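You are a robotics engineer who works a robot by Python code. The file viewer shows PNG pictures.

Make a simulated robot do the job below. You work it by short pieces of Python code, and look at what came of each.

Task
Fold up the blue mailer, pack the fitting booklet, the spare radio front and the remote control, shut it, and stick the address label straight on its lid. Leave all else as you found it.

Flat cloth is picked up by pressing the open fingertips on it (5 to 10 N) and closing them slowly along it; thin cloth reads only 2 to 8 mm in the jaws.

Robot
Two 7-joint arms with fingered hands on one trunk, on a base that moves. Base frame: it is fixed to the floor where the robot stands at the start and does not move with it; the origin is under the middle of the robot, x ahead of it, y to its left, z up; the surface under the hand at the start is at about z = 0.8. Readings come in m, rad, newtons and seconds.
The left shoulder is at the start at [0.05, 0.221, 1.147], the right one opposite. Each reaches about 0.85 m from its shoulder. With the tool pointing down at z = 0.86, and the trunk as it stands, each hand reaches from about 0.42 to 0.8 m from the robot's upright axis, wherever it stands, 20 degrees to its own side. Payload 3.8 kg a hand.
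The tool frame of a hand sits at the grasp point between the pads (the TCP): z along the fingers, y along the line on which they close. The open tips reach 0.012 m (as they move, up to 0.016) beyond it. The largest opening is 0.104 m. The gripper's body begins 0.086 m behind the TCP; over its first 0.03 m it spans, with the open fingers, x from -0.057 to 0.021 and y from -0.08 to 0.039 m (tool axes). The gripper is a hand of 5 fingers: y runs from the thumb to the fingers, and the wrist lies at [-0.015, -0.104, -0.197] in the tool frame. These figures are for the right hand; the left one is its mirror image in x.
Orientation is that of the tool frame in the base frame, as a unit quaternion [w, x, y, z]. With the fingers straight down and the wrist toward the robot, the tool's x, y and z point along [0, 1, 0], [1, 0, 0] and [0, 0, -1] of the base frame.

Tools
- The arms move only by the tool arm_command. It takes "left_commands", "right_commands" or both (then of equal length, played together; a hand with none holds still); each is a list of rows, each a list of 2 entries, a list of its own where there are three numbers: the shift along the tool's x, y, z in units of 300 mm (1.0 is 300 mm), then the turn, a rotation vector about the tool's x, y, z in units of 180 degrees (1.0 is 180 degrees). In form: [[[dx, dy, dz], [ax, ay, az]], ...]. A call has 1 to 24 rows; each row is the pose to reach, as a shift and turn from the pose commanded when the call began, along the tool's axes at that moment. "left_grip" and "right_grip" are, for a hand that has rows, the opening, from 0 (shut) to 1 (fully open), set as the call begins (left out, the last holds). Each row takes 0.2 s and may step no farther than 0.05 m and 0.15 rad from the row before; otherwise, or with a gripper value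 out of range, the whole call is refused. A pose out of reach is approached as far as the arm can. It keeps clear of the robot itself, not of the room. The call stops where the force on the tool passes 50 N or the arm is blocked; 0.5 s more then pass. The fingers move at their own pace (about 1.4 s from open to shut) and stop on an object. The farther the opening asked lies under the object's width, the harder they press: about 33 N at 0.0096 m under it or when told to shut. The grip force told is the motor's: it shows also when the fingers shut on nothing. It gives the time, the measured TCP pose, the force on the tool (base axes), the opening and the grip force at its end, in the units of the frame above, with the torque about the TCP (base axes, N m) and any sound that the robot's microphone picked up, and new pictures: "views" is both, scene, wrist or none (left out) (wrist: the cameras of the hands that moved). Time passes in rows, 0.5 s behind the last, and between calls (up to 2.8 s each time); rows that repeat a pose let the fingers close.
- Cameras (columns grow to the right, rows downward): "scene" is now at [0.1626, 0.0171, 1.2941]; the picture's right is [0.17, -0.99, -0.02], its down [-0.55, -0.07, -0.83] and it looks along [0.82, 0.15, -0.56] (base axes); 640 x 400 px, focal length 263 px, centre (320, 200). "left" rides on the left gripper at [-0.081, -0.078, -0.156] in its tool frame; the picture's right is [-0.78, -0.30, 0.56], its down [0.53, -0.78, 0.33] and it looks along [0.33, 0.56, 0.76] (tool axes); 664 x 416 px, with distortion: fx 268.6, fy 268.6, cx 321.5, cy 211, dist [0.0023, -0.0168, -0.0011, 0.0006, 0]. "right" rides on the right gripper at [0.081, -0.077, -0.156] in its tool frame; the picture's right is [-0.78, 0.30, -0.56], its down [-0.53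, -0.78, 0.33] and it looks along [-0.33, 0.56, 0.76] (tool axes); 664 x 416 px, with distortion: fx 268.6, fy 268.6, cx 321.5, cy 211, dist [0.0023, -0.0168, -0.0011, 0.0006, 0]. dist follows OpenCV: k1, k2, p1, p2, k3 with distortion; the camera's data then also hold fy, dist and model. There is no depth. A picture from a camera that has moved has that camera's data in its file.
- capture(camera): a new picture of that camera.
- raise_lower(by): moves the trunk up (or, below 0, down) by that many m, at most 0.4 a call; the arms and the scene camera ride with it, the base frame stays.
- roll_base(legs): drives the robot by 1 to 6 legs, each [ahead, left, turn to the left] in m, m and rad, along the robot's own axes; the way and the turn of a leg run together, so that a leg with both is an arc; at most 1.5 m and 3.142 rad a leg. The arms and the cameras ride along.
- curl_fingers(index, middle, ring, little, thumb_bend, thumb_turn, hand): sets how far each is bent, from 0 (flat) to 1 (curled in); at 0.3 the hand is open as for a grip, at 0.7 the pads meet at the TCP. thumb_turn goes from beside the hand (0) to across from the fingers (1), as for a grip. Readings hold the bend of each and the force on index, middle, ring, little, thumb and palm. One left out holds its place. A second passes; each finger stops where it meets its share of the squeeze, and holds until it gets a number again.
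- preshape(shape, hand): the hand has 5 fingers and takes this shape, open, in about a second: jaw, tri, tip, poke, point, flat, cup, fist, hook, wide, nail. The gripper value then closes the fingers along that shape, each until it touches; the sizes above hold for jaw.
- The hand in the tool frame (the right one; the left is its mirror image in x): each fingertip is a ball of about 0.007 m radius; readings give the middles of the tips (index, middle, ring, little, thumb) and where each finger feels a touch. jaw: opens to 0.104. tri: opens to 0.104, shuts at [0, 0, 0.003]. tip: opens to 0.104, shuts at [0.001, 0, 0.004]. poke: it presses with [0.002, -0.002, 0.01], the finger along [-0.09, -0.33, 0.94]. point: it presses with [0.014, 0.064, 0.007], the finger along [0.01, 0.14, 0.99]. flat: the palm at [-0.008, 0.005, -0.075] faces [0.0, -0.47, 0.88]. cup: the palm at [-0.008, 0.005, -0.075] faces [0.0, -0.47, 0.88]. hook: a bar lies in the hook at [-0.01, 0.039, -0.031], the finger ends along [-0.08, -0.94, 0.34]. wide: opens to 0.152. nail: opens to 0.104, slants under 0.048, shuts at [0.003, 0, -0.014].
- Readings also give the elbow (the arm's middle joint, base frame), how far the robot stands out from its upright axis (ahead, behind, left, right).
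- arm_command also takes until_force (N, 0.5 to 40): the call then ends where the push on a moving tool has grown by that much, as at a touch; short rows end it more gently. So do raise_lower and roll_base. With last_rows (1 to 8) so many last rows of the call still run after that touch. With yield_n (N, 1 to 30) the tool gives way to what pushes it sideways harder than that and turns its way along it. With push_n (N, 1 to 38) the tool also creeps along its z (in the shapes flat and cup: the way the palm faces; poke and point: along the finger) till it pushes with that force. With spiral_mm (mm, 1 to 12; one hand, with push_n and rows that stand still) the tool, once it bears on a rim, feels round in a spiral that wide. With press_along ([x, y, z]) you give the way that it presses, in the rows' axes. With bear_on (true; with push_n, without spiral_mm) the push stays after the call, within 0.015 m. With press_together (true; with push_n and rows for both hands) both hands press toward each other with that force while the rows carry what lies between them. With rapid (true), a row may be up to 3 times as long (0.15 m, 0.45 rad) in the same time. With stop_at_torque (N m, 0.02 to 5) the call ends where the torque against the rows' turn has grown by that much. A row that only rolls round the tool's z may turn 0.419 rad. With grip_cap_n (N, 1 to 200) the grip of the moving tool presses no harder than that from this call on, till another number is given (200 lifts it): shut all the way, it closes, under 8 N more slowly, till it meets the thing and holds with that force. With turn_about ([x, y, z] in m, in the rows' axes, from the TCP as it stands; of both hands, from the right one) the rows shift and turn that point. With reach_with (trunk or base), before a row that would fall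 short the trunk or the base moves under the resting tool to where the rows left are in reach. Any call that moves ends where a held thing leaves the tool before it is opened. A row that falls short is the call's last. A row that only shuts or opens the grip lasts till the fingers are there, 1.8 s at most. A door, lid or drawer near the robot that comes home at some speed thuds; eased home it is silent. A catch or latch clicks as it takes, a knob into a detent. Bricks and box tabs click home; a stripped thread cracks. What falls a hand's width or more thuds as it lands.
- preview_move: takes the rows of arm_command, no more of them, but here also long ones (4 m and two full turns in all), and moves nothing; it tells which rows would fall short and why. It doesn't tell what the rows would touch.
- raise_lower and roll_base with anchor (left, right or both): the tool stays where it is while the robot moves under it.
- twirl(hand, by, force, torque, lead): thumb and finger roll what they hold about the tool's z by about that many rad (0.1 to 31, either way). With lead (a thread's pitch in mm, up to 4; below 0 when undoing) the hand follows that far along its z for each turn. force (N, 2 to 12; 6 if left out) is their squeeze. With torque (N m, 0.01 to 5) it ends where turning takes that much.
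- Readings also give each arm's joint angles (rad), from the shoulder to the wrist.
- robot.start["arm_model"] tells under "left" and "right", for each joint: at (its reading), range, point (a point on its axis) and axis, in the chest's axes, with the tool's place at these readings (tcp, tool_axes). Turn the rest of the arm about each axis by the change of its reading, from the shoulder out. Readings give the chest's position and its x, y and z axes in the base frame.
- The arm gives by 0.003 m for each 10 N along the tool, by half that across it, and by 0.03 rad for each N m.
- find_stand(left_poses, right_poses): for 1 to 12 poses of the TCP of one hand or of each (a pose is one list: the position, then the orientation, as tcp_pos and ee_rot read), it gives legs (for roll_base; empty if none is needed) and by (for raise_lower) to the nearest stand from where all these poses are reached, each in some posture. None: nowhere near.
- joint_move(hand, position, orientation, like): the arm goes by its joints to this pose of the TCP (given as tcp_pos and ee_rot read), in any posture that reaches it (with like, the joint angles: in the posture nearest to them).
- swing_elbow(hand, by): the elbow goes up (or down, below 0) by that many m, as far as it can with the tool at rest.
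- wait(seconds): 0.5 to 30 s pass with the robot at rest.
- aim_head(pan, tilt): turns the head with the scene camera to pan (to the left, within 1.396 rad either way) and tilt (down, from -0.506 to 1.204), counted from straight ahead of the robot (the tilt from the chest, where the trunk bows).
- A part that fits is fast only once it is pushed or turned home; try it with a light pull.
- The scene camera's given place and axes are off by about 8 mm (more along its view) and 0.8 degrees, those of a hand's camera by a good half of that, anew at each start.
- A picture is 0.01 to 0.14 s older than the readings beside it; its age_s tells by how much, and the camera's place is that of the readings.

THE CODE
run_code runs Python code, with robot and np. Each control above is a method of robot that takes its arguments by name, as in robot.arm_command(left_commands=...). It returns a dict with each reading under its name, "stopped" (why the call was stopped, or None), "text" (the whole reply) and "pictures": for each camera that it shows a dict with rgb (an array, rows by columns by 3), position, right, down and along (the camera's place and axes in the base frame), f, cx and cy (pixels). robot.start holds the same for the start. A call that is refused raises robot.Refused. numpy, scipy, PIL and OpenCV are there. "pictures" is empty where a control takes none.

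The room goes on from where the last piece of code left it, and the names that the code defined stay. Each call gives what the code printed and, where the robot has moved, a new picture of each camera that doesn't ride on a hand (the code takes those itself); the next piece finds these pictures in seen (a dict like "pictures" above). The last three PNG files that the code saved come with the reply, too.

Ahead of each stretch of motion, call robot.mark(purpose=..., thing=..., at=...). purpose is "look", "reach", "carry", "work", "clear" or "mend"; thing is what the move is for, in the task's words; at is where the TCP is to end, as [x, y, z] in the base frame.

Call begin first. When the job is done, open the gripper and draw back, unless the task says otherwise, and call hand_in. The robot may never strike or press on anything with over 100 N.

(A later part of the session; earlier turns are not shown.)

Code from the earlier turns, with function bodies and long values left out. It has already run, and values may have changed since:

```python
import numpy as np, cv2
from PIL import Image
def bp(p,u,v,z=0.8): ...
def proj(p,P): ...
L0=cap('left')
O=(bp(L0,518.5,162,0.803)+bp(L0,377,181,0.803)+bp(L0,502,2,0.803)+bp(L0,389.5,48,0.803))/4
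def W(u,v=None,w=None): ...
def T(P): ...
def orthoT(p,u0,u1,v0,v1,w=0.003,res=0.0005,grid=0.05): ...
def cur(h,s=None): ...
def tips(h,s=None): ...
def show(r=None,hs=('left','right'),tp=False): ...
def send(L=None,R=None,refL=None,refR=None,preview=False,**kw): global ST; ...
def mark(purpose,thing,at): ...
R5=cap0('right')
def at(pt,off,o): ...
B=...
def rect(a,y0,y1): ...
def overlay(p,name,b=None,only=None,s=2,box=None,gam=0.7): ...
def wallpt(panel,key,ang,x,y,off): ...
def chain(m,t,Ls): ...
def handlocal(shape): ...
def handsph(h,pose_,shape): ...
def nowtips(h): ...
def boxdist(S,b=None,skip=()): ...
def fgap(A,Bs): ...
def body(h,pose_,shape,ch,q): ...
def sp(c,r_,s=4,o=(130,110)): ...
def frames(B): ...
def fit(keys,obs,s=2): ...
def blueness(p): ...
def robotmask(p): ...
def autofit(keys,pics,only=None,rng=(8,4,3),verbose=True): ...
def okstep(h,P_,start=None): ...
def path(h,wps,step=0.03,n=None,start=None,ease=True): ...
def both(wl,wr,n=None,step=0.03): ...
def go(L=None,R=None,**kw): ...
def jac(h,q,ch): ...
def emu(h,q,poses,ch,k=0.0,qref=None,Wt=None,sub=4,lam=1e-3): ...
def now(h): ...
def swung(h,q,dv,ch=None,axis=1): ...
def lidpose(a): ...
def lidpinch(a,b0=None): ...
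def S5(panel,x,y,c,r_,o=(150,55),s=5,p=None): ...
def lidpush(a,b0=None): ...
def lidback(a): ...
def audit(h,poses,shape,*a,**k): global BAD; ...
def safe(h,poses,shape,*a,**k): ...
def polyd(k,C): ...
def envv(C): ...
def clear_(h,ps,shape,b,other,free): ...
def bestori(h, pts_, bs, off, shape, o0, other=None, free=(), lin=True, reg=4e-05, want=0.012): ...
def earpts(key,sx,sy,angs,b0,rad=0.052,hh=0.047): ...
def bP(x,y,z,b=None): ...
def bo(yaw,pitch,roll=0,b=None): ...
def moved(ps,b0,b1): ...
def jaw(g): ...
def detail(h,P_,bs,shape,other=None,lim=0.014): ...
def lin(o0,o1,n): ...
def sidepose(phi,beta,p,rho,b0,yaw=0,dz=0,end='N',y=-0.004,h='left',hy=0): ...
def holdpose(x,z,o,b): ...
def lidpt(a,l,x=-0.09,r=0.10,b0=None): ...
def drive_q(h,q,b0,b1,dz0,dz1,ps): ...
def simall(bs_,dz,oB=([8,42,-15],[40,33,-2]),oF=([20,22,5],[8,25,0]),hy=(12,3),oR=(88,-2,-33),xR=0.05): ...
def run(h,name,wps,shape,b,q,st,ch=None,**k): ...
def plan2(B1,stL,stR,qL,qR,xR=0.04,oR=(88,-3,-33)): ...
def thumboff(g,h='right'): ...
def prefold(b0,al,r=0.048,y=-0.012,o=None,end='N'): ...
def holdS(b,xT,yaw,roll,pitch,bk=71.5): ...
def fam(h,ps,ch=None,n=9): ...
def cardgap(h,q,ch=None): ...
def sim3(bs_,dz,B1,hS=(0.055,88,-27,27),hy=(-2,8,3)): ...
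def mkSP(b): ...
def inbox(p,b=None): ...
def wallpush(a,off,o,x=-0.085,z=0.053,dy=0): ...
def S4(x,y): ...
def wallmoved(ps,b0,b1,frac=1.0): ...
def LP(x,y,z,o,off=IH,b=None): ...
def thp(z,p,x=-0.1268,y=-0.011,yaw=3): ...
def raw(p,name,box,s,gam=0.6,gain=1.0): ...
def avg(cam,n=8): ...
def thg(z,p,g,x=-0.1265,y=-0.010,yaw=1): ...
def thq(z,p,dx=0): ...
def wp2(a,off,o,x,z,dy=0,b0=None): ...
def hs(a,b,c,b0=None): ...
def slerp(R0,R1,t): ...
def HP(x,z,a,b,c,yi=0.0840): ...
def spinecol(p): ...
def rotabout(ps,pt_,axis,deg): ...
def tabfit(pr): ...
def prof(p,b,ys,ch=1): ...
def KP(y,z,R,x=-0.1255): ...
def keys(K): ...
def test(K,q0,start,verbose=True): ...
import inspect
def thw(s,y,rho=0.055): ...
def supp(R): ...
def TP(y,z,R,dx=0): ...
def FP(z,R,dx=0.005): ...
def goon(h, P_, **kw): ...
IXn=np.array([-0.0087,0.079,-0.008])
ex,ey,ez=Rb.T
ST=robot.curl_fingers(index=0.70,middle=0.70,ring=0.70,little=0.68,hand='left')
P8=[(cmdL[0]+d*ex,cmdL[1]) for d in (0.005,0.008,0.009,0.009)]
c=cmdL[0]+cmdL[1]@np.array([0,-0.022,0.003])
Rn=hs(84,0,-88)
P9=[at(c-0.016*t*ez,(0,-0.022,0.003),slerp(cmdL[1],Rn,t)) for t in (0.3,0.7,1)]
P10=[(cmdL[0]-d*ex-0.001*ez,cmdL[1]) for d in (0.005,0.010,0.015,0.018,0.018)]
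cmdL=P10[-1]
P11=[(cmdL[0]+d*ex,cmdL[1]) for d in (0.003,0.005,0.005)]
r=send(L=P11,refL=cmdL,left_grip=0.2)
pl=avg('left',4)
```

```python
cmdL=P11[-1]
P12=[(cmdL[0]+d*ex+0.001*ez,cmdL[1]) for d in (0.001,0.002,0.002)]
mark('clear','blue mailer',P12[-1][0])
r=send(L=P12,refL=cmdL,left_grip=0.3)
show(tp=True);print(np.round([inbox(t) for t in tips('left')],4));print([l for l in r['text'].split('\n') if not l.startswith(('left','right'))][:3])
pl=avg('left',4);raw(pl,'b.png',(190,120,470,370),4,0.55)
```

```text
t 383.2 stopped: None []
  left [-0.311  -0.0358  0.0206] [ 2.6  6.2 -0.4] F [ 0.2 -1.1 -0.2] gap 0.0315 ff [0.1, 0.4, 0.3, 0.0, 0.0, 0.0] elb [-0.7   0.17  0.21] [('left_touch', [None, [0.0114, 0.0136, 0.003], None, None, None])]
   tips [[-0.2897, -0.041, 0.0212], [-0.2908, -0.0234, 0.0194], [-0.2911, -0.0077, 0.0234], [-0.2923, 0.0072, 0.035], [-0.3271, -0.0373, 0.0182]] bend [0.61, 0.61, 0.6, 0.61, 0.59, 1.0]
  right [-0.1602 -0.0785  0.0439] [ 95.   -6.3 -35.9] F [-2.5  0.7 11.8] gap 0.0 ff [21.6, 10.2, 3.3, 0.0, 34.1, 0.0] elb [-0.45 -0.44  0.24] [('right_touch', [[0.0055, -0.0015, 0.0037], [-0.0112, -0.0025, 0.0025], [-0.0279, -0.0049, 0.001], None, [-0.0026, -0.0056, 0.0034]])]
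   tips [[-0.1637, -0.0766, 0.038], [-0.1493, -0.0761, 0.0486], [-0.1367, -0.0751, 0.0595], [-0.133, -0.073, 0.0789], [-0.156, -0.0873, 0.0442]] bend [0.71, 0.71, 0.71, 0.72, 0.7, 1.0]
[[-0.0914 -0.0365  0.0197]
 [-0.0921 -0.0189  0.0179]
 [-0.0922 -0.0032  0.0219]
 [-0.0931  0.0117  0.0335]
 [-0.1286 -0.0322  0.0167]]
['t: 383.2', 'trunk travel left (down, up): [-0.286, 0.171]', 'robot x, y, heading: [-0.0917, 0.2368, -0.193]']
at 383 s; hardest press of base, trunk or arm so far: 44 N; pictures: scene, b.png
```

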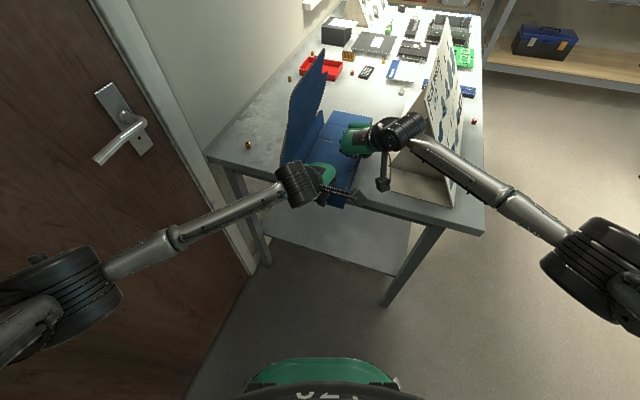

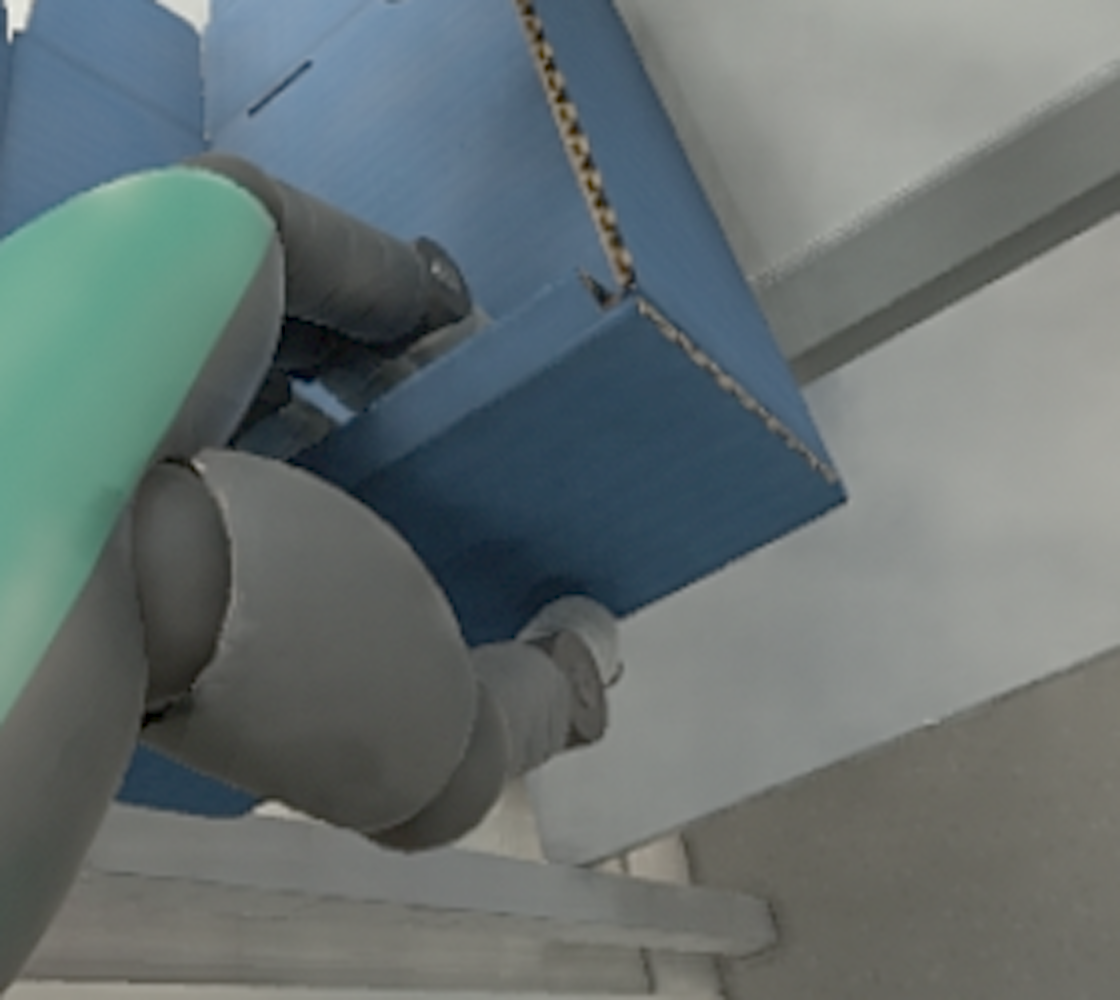

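```python
pl=avg('left',24);ps=avg('scene',6);pr=avg('right',6)
B.update(sN=89,s1N=84,s2N=84)
autofit(['u','v','yaw','front','lid'],[ps,pr])
raw(pl,'a.png',(315,170,375,215),20,0.5)
for nm,d in (('X',(0.001,0,0)),('Y',(0,0.001,0)),('Z',(0,0,0.001))):
    a=np.array([-0.115,-0.068,0.072]);print(nm,((proj(pl,W(bP(*(a+d))))-proj(pl,W(bP(*a))))*20).round(1))
print((proj(pl,W(bP(-0.1185,-0.075,0.071)))+0.5-[315,170])*20, inbox(T(pl['position'])))
overlay(pl,'b.png',s=20,box=(315,170,375,215),gam=0.5)
```

```text
{'u': -0.1981, 'v': -0.0063, 'yaw': 1.1, 'front': 90.8, 'lid': 12.8} n [120, 59] med 0.41
X [[ -9.6 -29.1]]
Y [[-31.7  21. ]]
Z [[-22.3 -17.4]]
[[638.12729216 620.68341242]] [-0.20091123 -0.10860574  0.16755158]
at 383 s; hardest press of base, trunk or arm so far: 44 N; pictures: a.png, b.png
```

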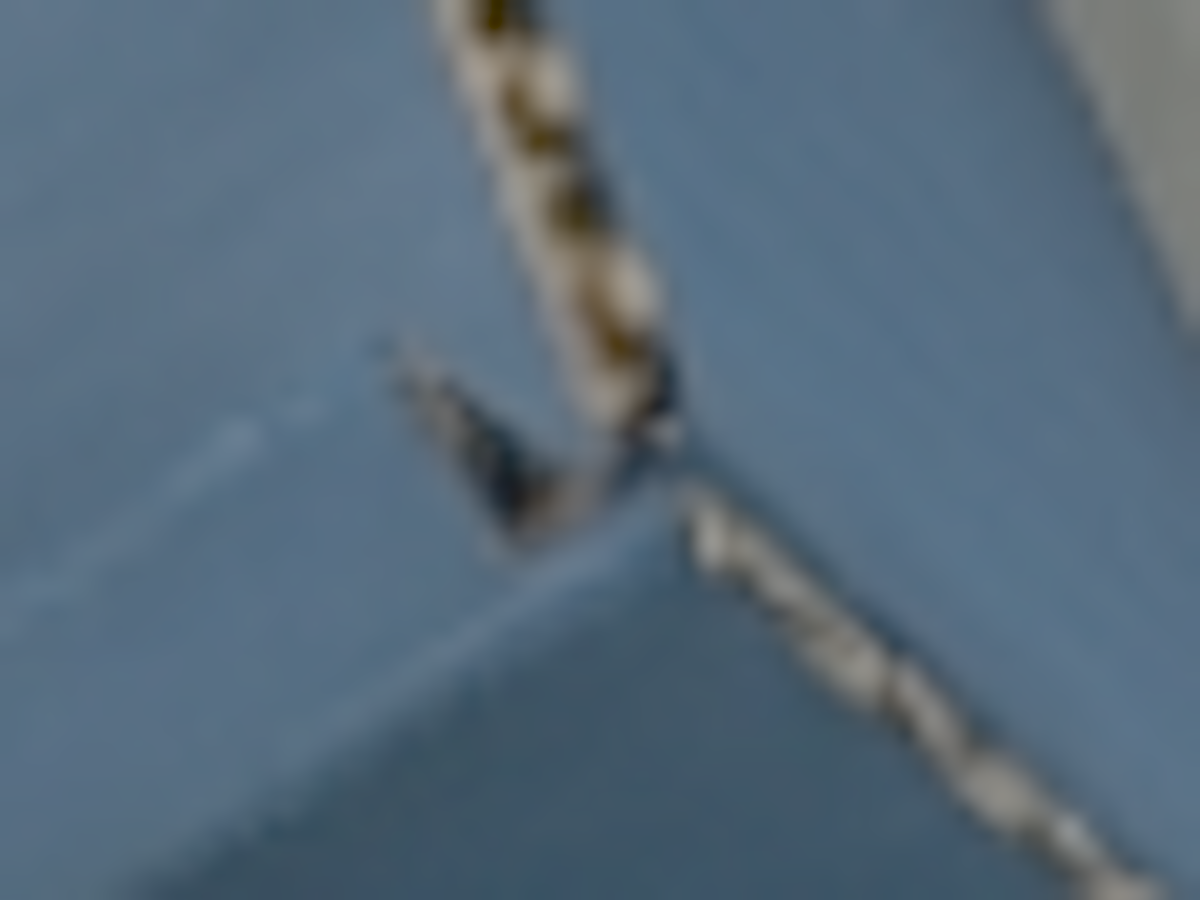

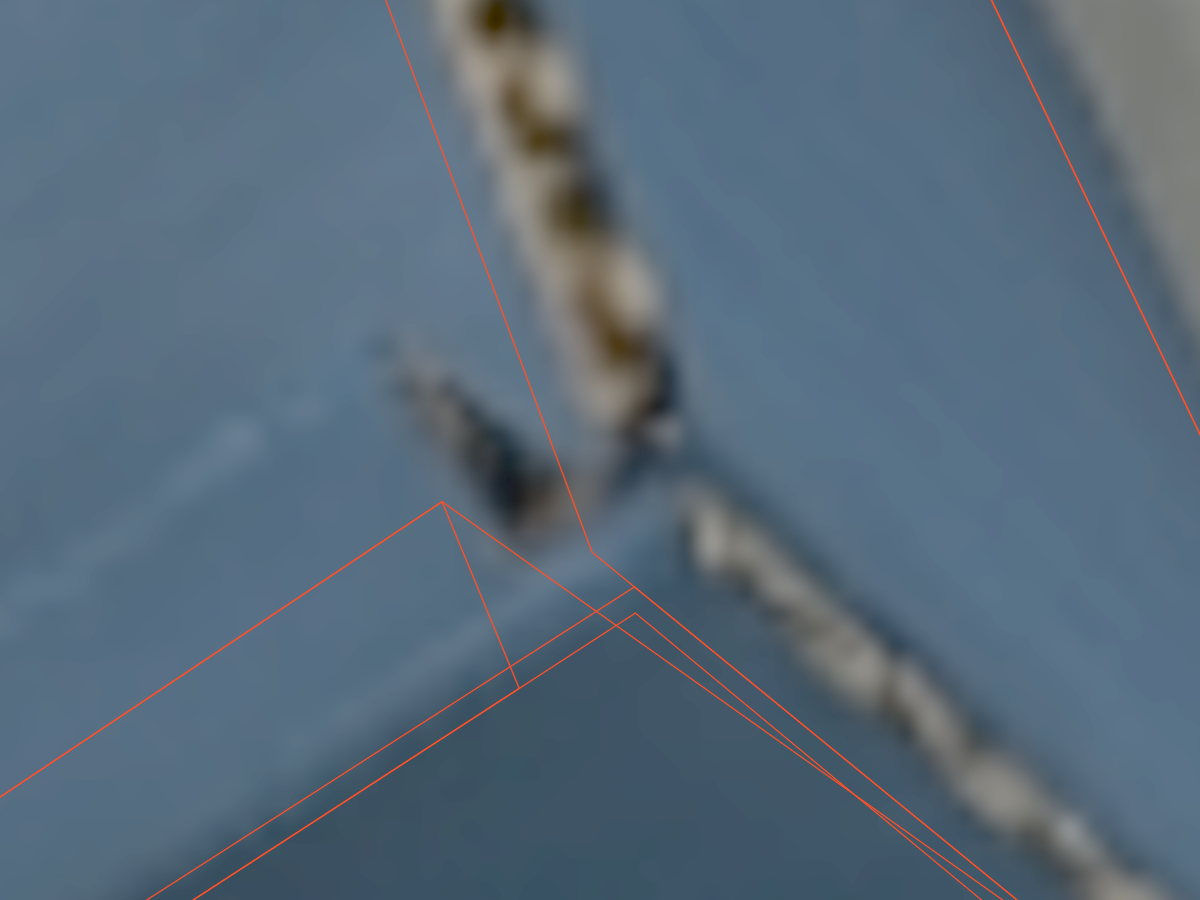

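```python
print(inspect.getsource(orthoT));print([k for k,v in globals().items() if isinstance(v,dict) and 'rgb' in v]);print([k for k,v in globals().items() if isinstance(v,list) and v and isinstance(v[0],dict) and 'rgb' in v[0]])
import glob;print(glob.glob('*.png'))
overlay(pl,'a.png',s=12,box=(225,95,325,175),gam=0.6)
```

```text
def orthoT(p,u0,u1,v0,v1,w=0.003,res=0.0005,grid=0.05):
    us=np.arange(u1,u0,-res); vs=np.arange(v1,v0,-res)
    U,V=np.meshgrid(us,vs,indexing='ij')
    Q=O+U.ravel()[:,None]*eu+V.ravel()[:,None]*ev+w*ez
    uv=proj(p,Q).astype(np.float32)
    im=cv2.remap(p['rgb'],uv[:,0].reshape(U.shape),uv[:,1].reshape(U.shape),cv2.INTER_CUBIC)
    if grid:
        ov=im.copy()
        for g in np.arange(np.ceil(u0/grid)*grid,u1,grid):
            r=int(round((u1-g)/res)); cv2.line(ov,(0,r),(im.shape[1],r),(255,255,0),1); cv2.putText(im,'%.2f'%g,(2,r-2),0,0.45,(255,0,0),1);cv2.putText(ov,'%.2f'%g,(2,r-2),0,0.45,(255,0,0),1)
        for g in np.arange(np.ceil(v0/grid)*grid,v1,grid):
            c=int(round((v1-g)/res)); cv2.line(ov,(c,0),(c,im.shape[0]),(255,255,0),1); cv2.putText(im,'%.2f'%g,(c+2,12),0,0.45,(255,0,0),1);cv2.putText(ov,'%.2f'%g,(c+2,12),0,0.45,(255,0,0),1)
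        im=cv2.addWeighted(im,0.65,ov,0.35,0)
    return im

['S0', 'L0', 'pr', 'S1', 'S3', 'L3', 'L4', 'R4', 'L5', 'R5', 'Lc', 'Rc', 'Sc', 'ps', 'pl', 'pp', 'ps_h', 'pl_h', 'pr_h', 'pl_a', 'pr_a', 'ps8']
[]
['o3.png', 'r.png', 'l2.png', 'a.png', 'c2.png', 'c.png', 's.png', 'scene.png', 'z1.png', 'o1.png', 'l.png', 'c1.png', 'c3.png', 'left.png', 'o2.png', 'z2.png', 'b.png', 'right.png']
at 383 s; hardest press of base, trunk or arm so far: 44 N; pictures: a.png
```

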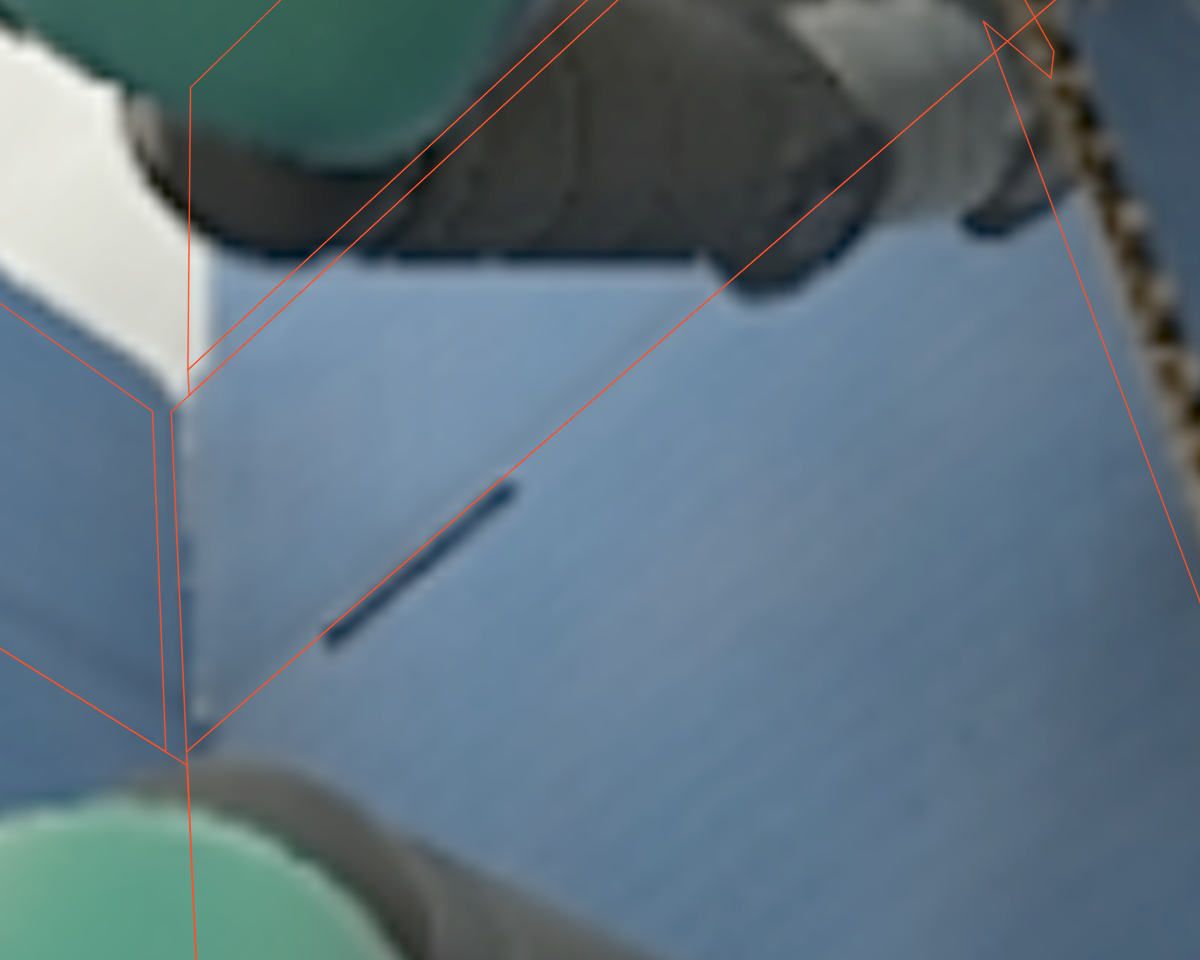

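```python
ims=[]
for n in ['L0','L3','L4','R4','L5','R5','Lc','Rc','pp','pl_h','pr_h','pl_a']:
    im=cv2.resize(globals()[n]['rgb'],(442,277),interpolation=cv2.INTER_AREA).copy();cv2.putText(im,n,(5,20),0,0.7,(255,0,0),2);ims.append(im)
Image.fromarray(np.vstack([np.hstack(ims[i:i+3]) for i in range(0,12,3)])).save('a.png')
```

```text
at 383 s; hardest press of base, trunk or arm so far: 44 N; pictures: a.png
```

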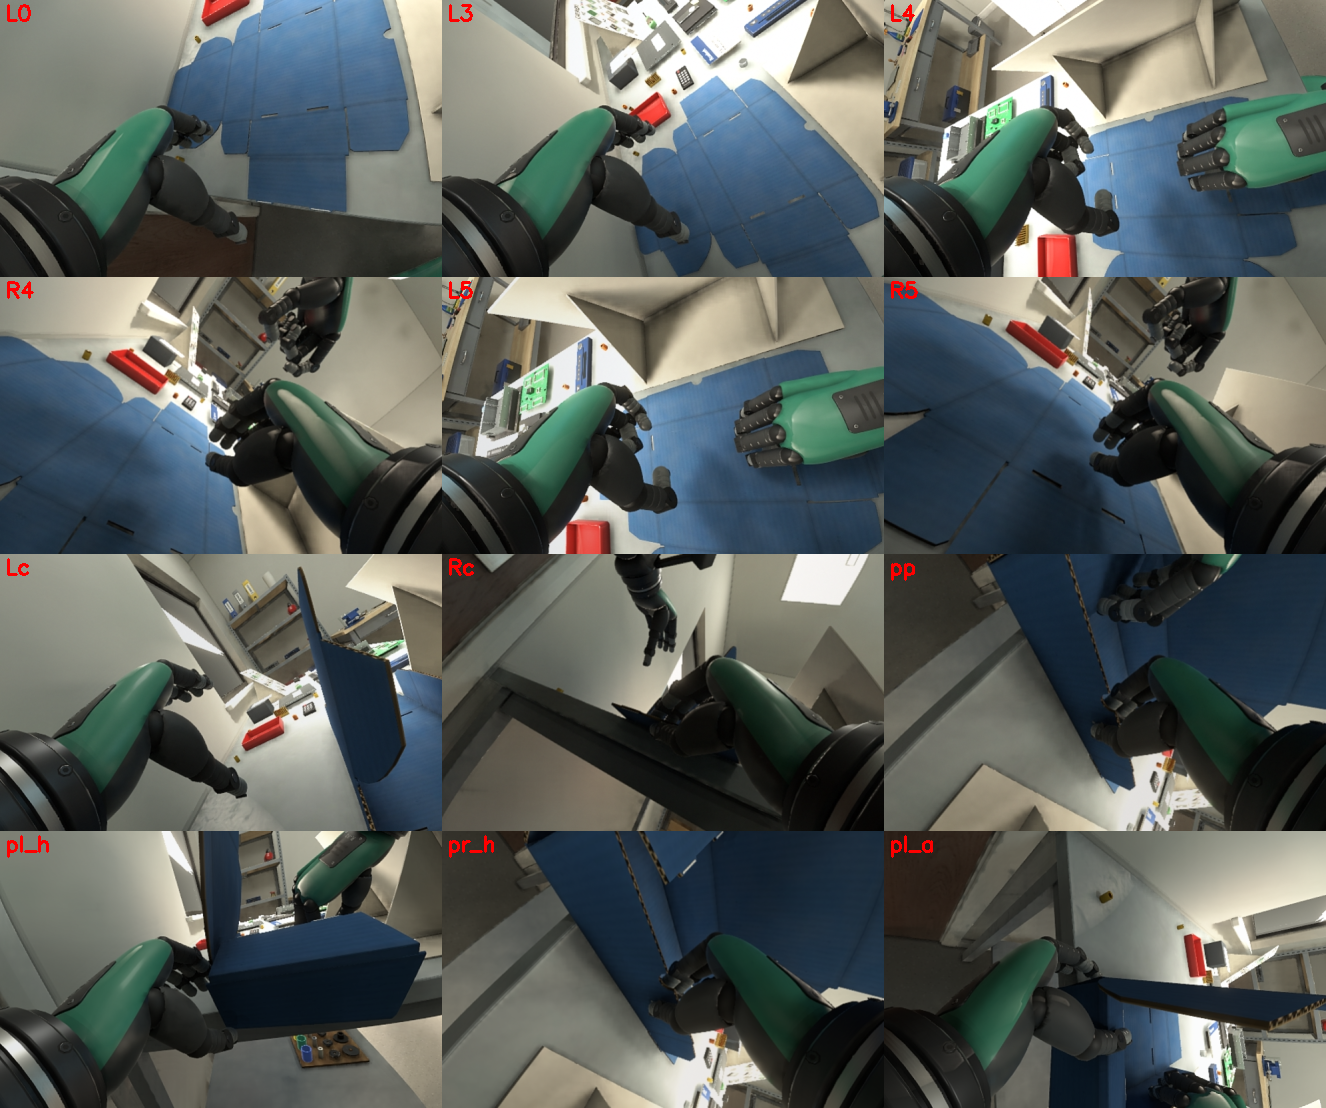

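```python
c=T(bp(L0,440,215,0.803)) if False else None
def toT(p,px,py,w=0.003):
    return T(bp(p,px,py,O[2]+w))
a=toT(L0,445,260);print(a, T(L0['position']))
im=orthoT(L0,a[0]-0.07,a[0]+0.15,a[1]-0.12,a[1]+0.12,res=0.0002,grid=0.01 if False else 0)
g=im.astype(float);g=(g-np.percentile(g,2))/(np.percentile(g,90)-np.percentile(g,2));Image.fromarray((np.clip(g,0,1)*255).astype(np.uint8)).save('a.png')
a5=toT(R5,400,330);print(a5)
im=orthoT(R5,a5[0]-0.06,a5[0]+0.06,a5[1]-0.06,a5[1]+0.10,res=0.00014,grid=0)
g=im.astype(float);g=(g-np.percentile(g,2))/(np.percentile(g,97)-np.percentile(g,2));Image.fromarray((np.clip(g,0,1)*255).astype(np.uint8)).save('b.png')
```

```text
[-0.21440148 -0.007688    0.003     ] [-0.26872977 -0.06427234  0.2972    ]
[-0.02967293 -0.1251908   0.003     ]
at 383 s; hardest press of base, trunk or arm so far: 44 N; pictures: a.png, b.png
```

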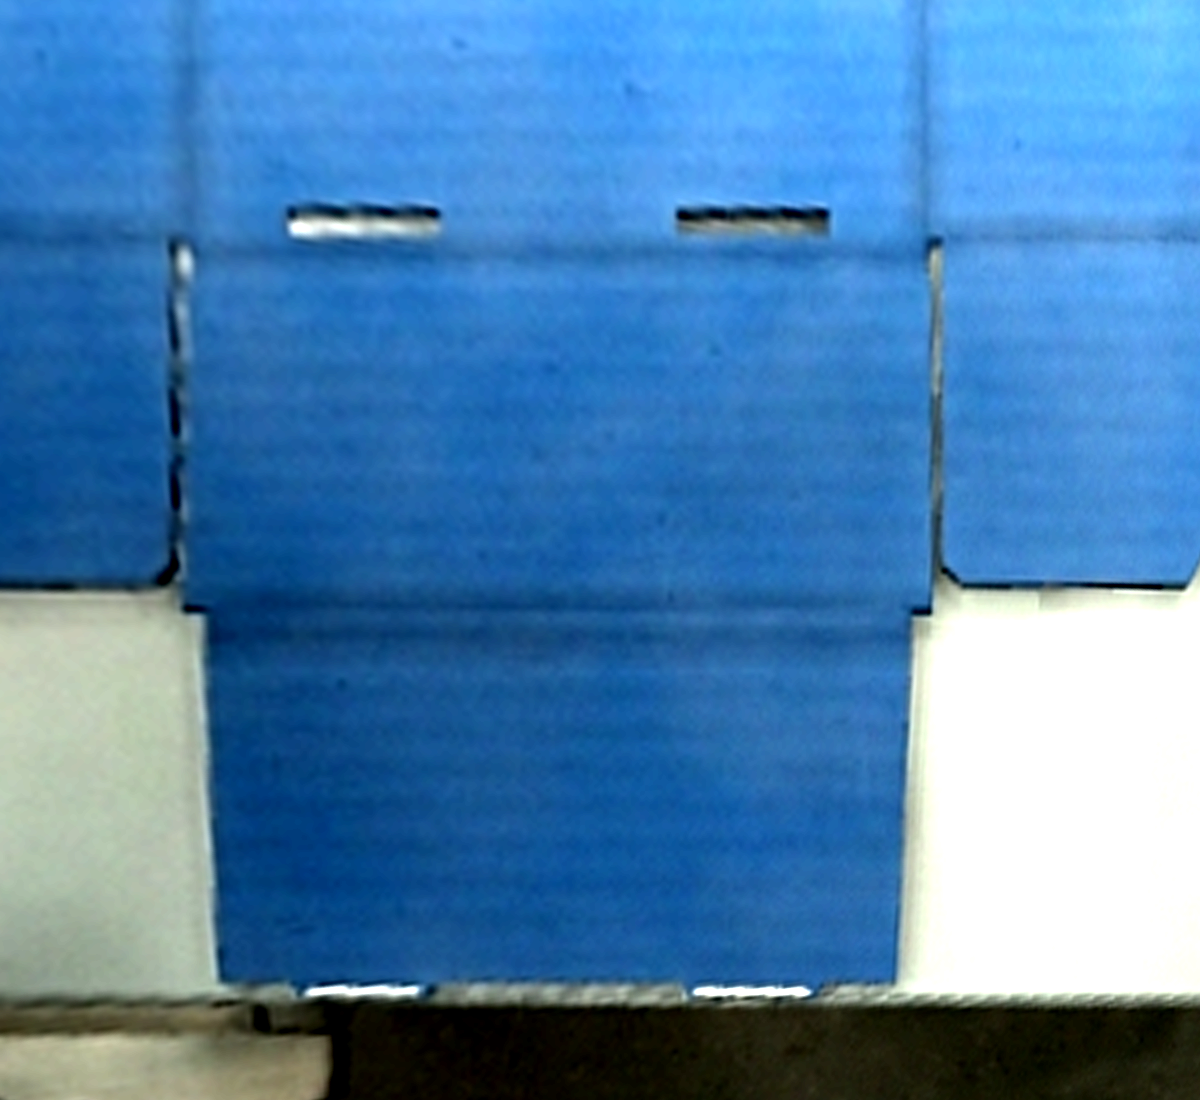

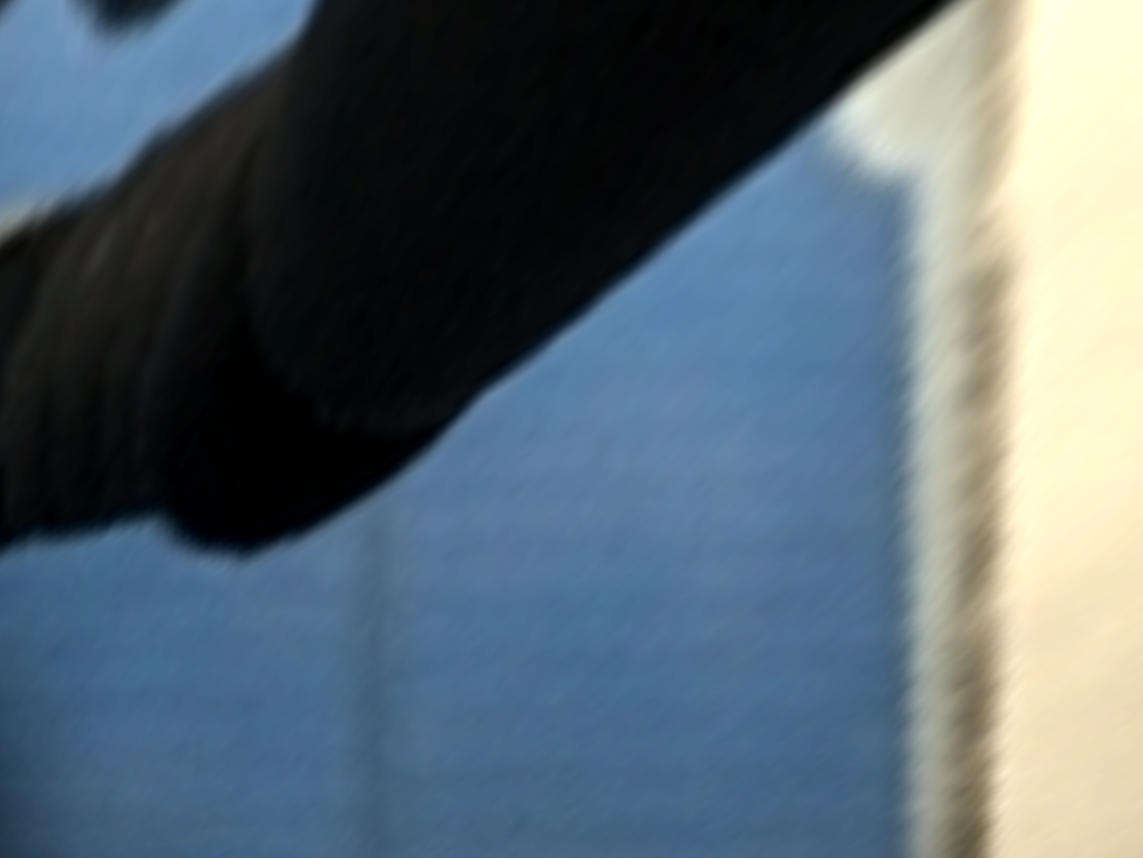

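```python
B.update(s1N=60,s2N=95,back=85,lid=14.8)
Rb=frames(B)['base'][:3,:3];ex,ey,ez=Rb.T
print(ST['left_fingertips'])
THn=np.array(ST['left_fingertips'][4]);NT=THn+np.array([-0.0015,-0.003,0.0088]);xw=-0.1205
Ka=[(-0.031,0.04,hs(78,0,-88)),(-0.03,0.059,hs(62,0,-88)),(-0.024,0.060,hs(41,3,-86)),(-0.014,0.059,hs(26,13,-75)),(-0.006,0.058,hs(20,21,-45)),(0.0,0.056,hs(23,14,-8))]
Pa=path('left',[TP(*k) for k in Ka],step=0.040);print(len(Pa))
S,q=audit('left',Pa,nowtips('left'),bs=B,lim=0.008,other=now('right'),skip=('thumbtip',))
```

```text
[[-0.0061, 0.0209, 0.0017], [0.0115, 0.0205, 0.0034], [0.0272, 0.0213, -0.0007], [0.042, 0.0221, -0.0124], [-0.0007, -0.0163, 0.0006]]
19
left err 0.000 {'sN': (0.004, 'f1tip', 11), 's1N': (0.004, 'f1tip', 7), 's2N': (-0.004, 'f1tip', 0), 'other': (0.036, 'f0', 'mcp', 0)} min|j6| 0.83 limit j7 0.29 q [ 0.19 -0.01 -0.84  1.53 -1.24 -1.43  2.71]
at 383 s; hardest press of base, trunk or arm so far: 44 N; pictures: none, as the robot has not moved
```

```python
assert not BAD
mark('mend','blue mailer',Pa[-1][0])
goon('left',Pa)
ST=robot.curl_fingers(index=0.15,middle=0.15,ring=0.15,little=0.15,thumb_bend=0.47,hand='left')
show(tp=True);print(ST['left_fingertips'])
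ps=avg('scene',4); pl=avg('left',8); pr=avg('right',4)
B.update(sN=86)
autofit(['u','v','yaw','front','lid'],[ps,pl,pr]);print(np.round([inbox(t) for t in tips('left')],4))
overlay(pl,'b.png');raw(pl,'a.png',(290,170,510,416),4.5,0.5)
```

```text
t 388.8 stopped: None []
  left [-0.331   0.0089  0.059 ] [ 84.7  18.9 -65.5] F [-2.3 -0.4 -0.3] gap 0.0911 ff [0.1, 0.0, 0.0, 0.0, 1.8, 0.0] elb [-0.78  0.01  0.13] [('left_mean force', [-3.14, 2.48, 0.47]), ('left_touch', [None, None, None, None, [-0.0038, -0.03, 0.0088]])]
   tips [[-0.3498, 0.0816, 0.0793], [-0.3546, 0.0887, 0.0613], [-0.3669, 0.0837, 0.0448], [-0.389, 0.0698, 0.0349], [-0.3254, -0.0185, 0.0548]] bend [0.17, 0.17, 0.17, 0.14, 0.5, 1.0]
  right [-0.1603 -0.0784  0.0445] [ 94.8  -6.1 -35.9] F [ 0.7  0.9 12.1] gap 0.0 ff [21.6, 8.5, 2.8, 0.0, 31.3, 0.0] elb [-0.45 -0.44  0.24] [('right_mean force', [1.0, 0.31, 11.12]), ('right_touch', [[0.006, -0.0011, 0.0036], [-0.0099, -0.0016, 0.003], [-0.0269, -0.0033, 0.0003], None, [-0.0029, -0.0054, 0.003]])]
   tips [[-0.1621, -0.0757, 0.0378], [-0.1494, -0.0761, 0.0492], [-0.1377, -0.0756, 0.0606], [-0.1331, -0.0731, 0.0795], [-0.1563, -0.0877, 0.0436]] bend [0.71, 0.72, 0.71, 0.72, 0.7, 1.0]
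[[-0.0079, 0.0771, -0.007], [0.0107, 0.0825, -0.0025], [0.0306, 0.078, -0.0081], [0.0482, 0.0677, -0.0272], [0.0004, -0.0283, 0.0]]
{'u': -0.1967, 'v': -0.0042, 'yaw': -0.4, 'front': 89.5, 'lid': 13.4} n [176, 106, 66] med 0.76
[[-0.1536  0.0848  0.0778]
 [-0.1585  0.0918  0.0598]
 [-0.1707  0.0868  0.0433]
 [-0.1927  0.0727  0.0334]
 [-0.1286 -0.0152  0.0533]]
at 389 s; hardest press of base, trunk or arm so far: 44 N; pictures: scene, b.png, a.png
```

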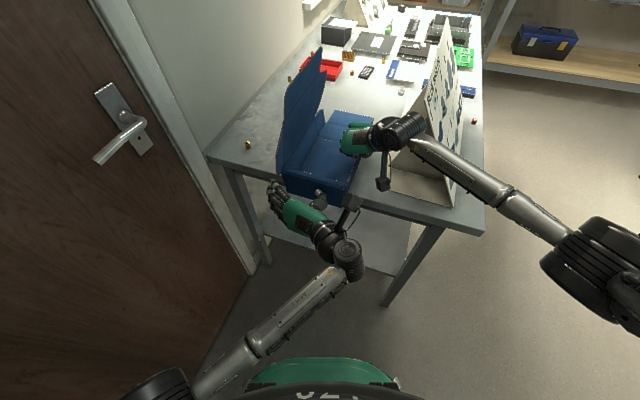

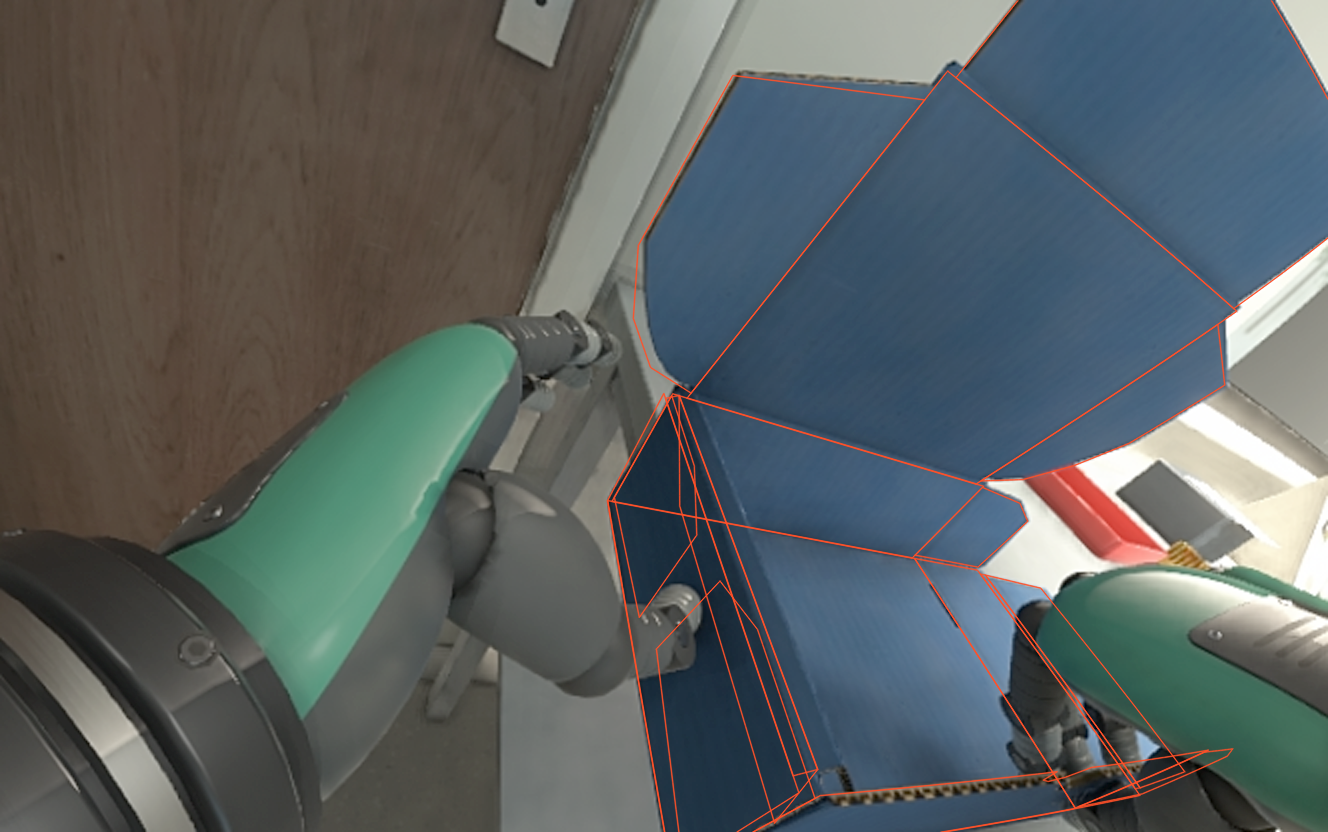

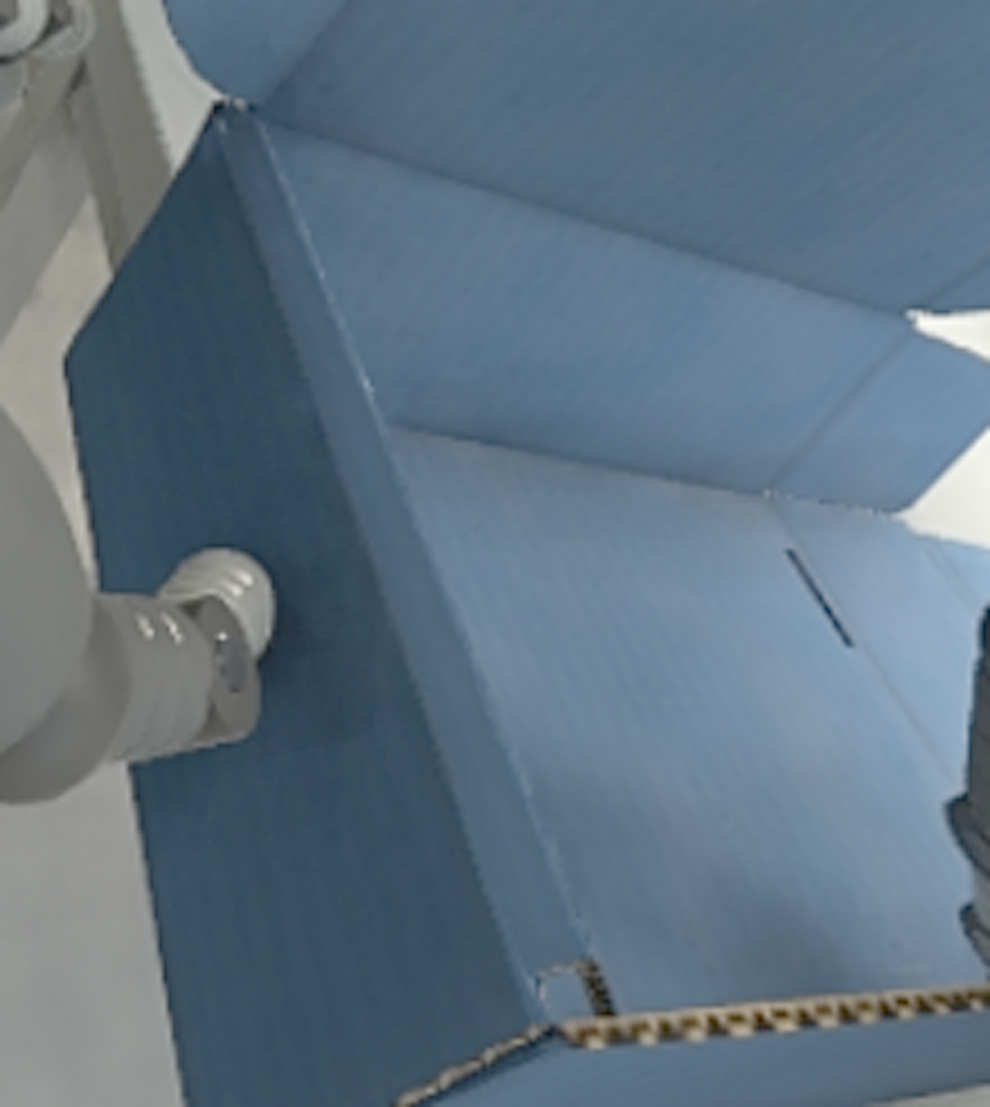

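```python
B.update(sN=89)
Rb=frames(B)['base'][:3,:3];ex,ey,ez=Rb.T
THn=np.array([0.0005,-0.031,0.0015]);NT=THn+np.array([-0.003,-0.0025,0.0088]);xw=-0.1195
Ri=hs(21,-15,6);d=Rb.T@Ri@(IXn-THn);y0=inbox(cur('left')[0]+cur('left')[1]@THn)[1];y1=0.097-d[1];print(d,y0,y1)
Pc=[TP(y0+(y1-y0)*t,0.055,slerp(cur('left')[1],Ri,t),dx=-0.0005) for t in (0.15,0.38,0.62,0.85,1)]
assert okstep('left',Pc)
mark('reach','blue mailer',Pc[-1][0])
r=send(L=Pc);show(tp=True,hs=('left',));print(ST['left_fingertips'])
ps=avg('scene',4); pl=avg('left',4); pr=avg('right',4)
autofit(['u','v','yaw','front','lid'],[ps,pl,pr]);print(np.round([inbox(t) for t in tips('left')],4))
overlay(pl,'b.png')
```

```text
[0.01918326 0.10911198 0.00121195] -0.01742585145430115 -0.0121119778349041
t 390.3 stopped: None []
  left [-0.3195  0.0143  0.0537] [ 92.2 -16.2 -68.3] F [0.6 0.4 0.5] gap 0.1079 ff [0.0, 0.1, 0.0, 0.1, 0.0, 0.0] elb [-0.82  0.1   0.13] []
   tips [[-0.3066, 0.093, 0.0567], [-0.3074, 0.0963, 0.0351], [-0.3206, 0.0934, 0.0212], [-0.3468, 0.0859, 0.0116], [-0.3262, -0.0283, 0.0625]] bend [0.16, 0.15, 0.15, 0.15, 0.33, 1.0]
[[-0.0087, 0.0788, -0.0087], [0.0116, 0.0841, -0.0026], [0.0295, 0.0798, -0.0088], [0.0482, 0.0677, -0.0272], [-0.0051, -0.0437, 0.0012]]
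{'u': -0.1976, 'v': -0.0044, 'yaw': -0.4, 'front': 89.4, 'lid': 13.1} n [175, 117, 64] med 0.85
[[-0.1097  0.0965  0.0552]
 [-0.1106  0.0999  0.0336]
 [-0.1237  0.0969  0.0197]
 [-0.1499  0.0892  0.0101]
 [-0.1284 -0.0249  0.061 ]]
at 390 s; hardest press of base, trunk or arm so far: 44 N; pictures: scene, b.png
```

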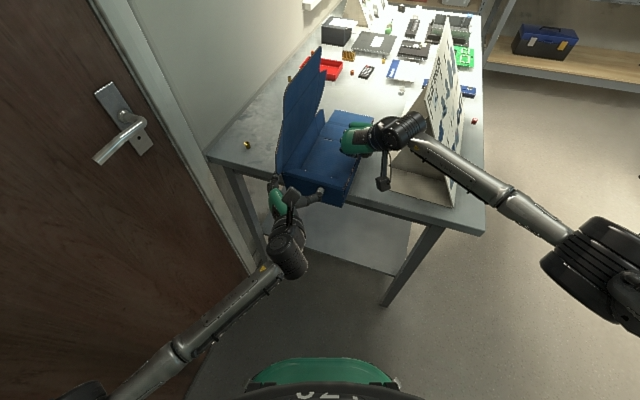

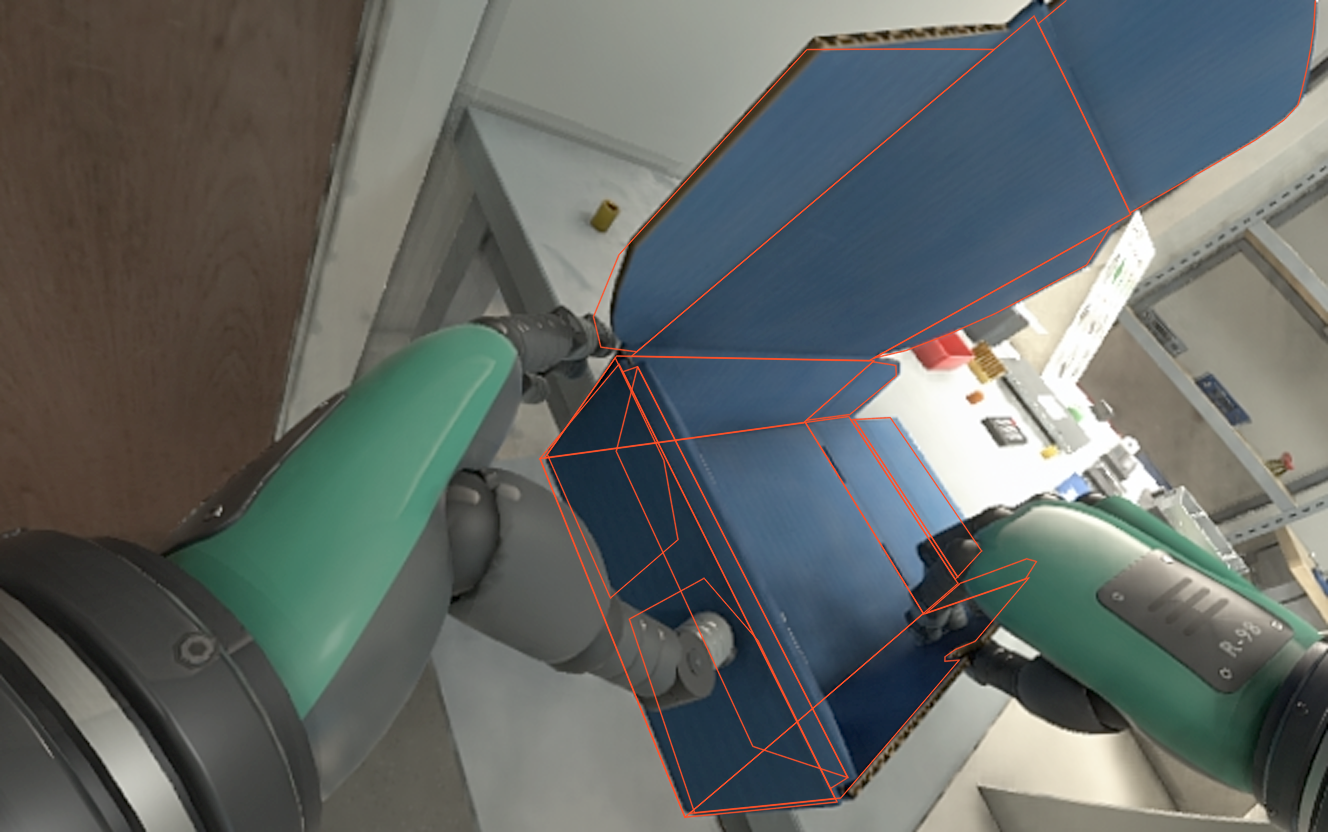

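```python
Rb=frames(B)['base'][:3,:3];ex,ey,ez=Rb.T
THn=np.array([-0.005,-0.0437,0.0012]);NT=THn+np.array([-0.003,-0.003,0.0088]);xw=-0.1185
d=Rb.T@Ri@(IXn-THn);yT=0.0805-d[1];Ro=hs(23,13,-6)
Pc=[TP(yT+0.009,0.060,Ri,dx=-0.001),TP(yT+0.003,0.059,Ri,dx=-0.0005),TP(yT,0.059,Ri,dx=0),TP(yT,0.059,Ri,dx=0.003),TP(yT,0.059,Ri,dx=0.0065),TP(yT,0.059,Ri,dx=0.0075)]
Pc+=[TP(yT,0.059,slerp(Ri,Ro,t),dx=0.008) for t in (0.15,0.38,0.62,0.85,1)]
assert okstep('left',Pc)
for p in Pc: print(inbox(p[0]+p[1]@THn).round(3),inbox(p[0]+p[1]@IXn).round(3))
mark('work','blue mailer',Pc[-1][0])
r=send(L=Pc);show(tp=True)
ps=avg('scene',4); pl=avg('left',4); pr=avg('right',4)
B.update(back=89,lid=15)
autofit(['u','v','yaw','front','lid'],[ps,pl,pr]);print(np.round([inbox(t) for t in tips('left')],4))
overlay(pl,'b.png')
```

```text
[-0.128 -0.032  0.06 ] [-0.108  0.089  0.055]
[-0.127 -0.038  0.059] [-0.107  0.083  0.054]
[-0.127 -0.041  0.059] [-0.107  0.08   0.054]
[-0.124 -0.041  0.059] [-0.104  0.08   0.054]
[-0.12  -0.041  0.059] [-0.1    0.08   0.054]
[-0.119 -0.041  0.059] [-0.099  0.08   0.054]
[-0.119 -0.041  0.059] [-0.107  0.082  0.057]
[-0.12  -0.041  0.059] [-0.118  0.082  0.063]
[-0.12  -0.041  0.059] [-0.131  0.081  0.069]
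[-0.12  -0.041  0.059] [-0.142  0.079  0.074]
[-0.12  -0.041  0.059] [-0.149  0.077  0.078]
t 392.9 stopped: None []
  left [-0.3336 -0.0035  0.0607] [ 86.7  13.3 -66.5] F [-15.    3.    3.1] gap 0.1212 ff [0.0, 0.0, 0.1, 0.0, 13.9, 0.0] elb [-0.79  0.02  0.12] [('left_touch', [None, None, None, None, [-0.0172, -0.0634, 0.004]])]
   tips [[-0.3495, 0.0734, 0.0792], [-0.3536, 0.079, 0.0588], [-0.3656, 0.0741, 0.0444], [-0.3878, 0.0594, 0.0332], [-0.3214, -0.0587, 0.0662]] bend [0.15, 0.15, 0.15, 0.15, 0.09, 1.0]
  right [-0.1579 -0.0822  0.0449] [ 95.1  -6.7 -36.1] F [ 7.2 -1.7 10.8] gap 0.0 ff [19.0, 8.2, 4.0, 0.0, 33.7, 0.1] elb [-0.45 -0.44  0.24] [('right_touch', [[0.0049, -0.002, 0.0046], [-0.0098, -0.0018, 0.0032], [-0.0285, -0.0021, 0.001], None, [-0.0031, -0.0055, 0.0032]])]
   tips [[-0.1606, -0.0803, 0.0397], [-0.147, -0.0799, 0.0496], [-0.1349, -0.0781, 0.06], [-0.1309, -0.0767, 0.08], [-0.1537, -0.0905, 0.0454]] bend [0.71, 0.72, 0.71, 0.72, 0.69, 1.0]
{'u': -0.1951, 'v': -0.0134, 'yaw': 1.0, 'front': 85.0, 'lid': 15.4} n [218, 122, 23] med 0.51
[[-0.1529  0.0894  0.0777]
 [-0.1569  0.0951  0.0573]
 [-0.169   0.0904  0.0429]
 [-0.1915  0.076   0.0317]
 [-0.127  -0.0432  0.0647]]
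at 393 s; hardest press of base, trunk or arm so far: 44 N; pictures: scene, b.png
```

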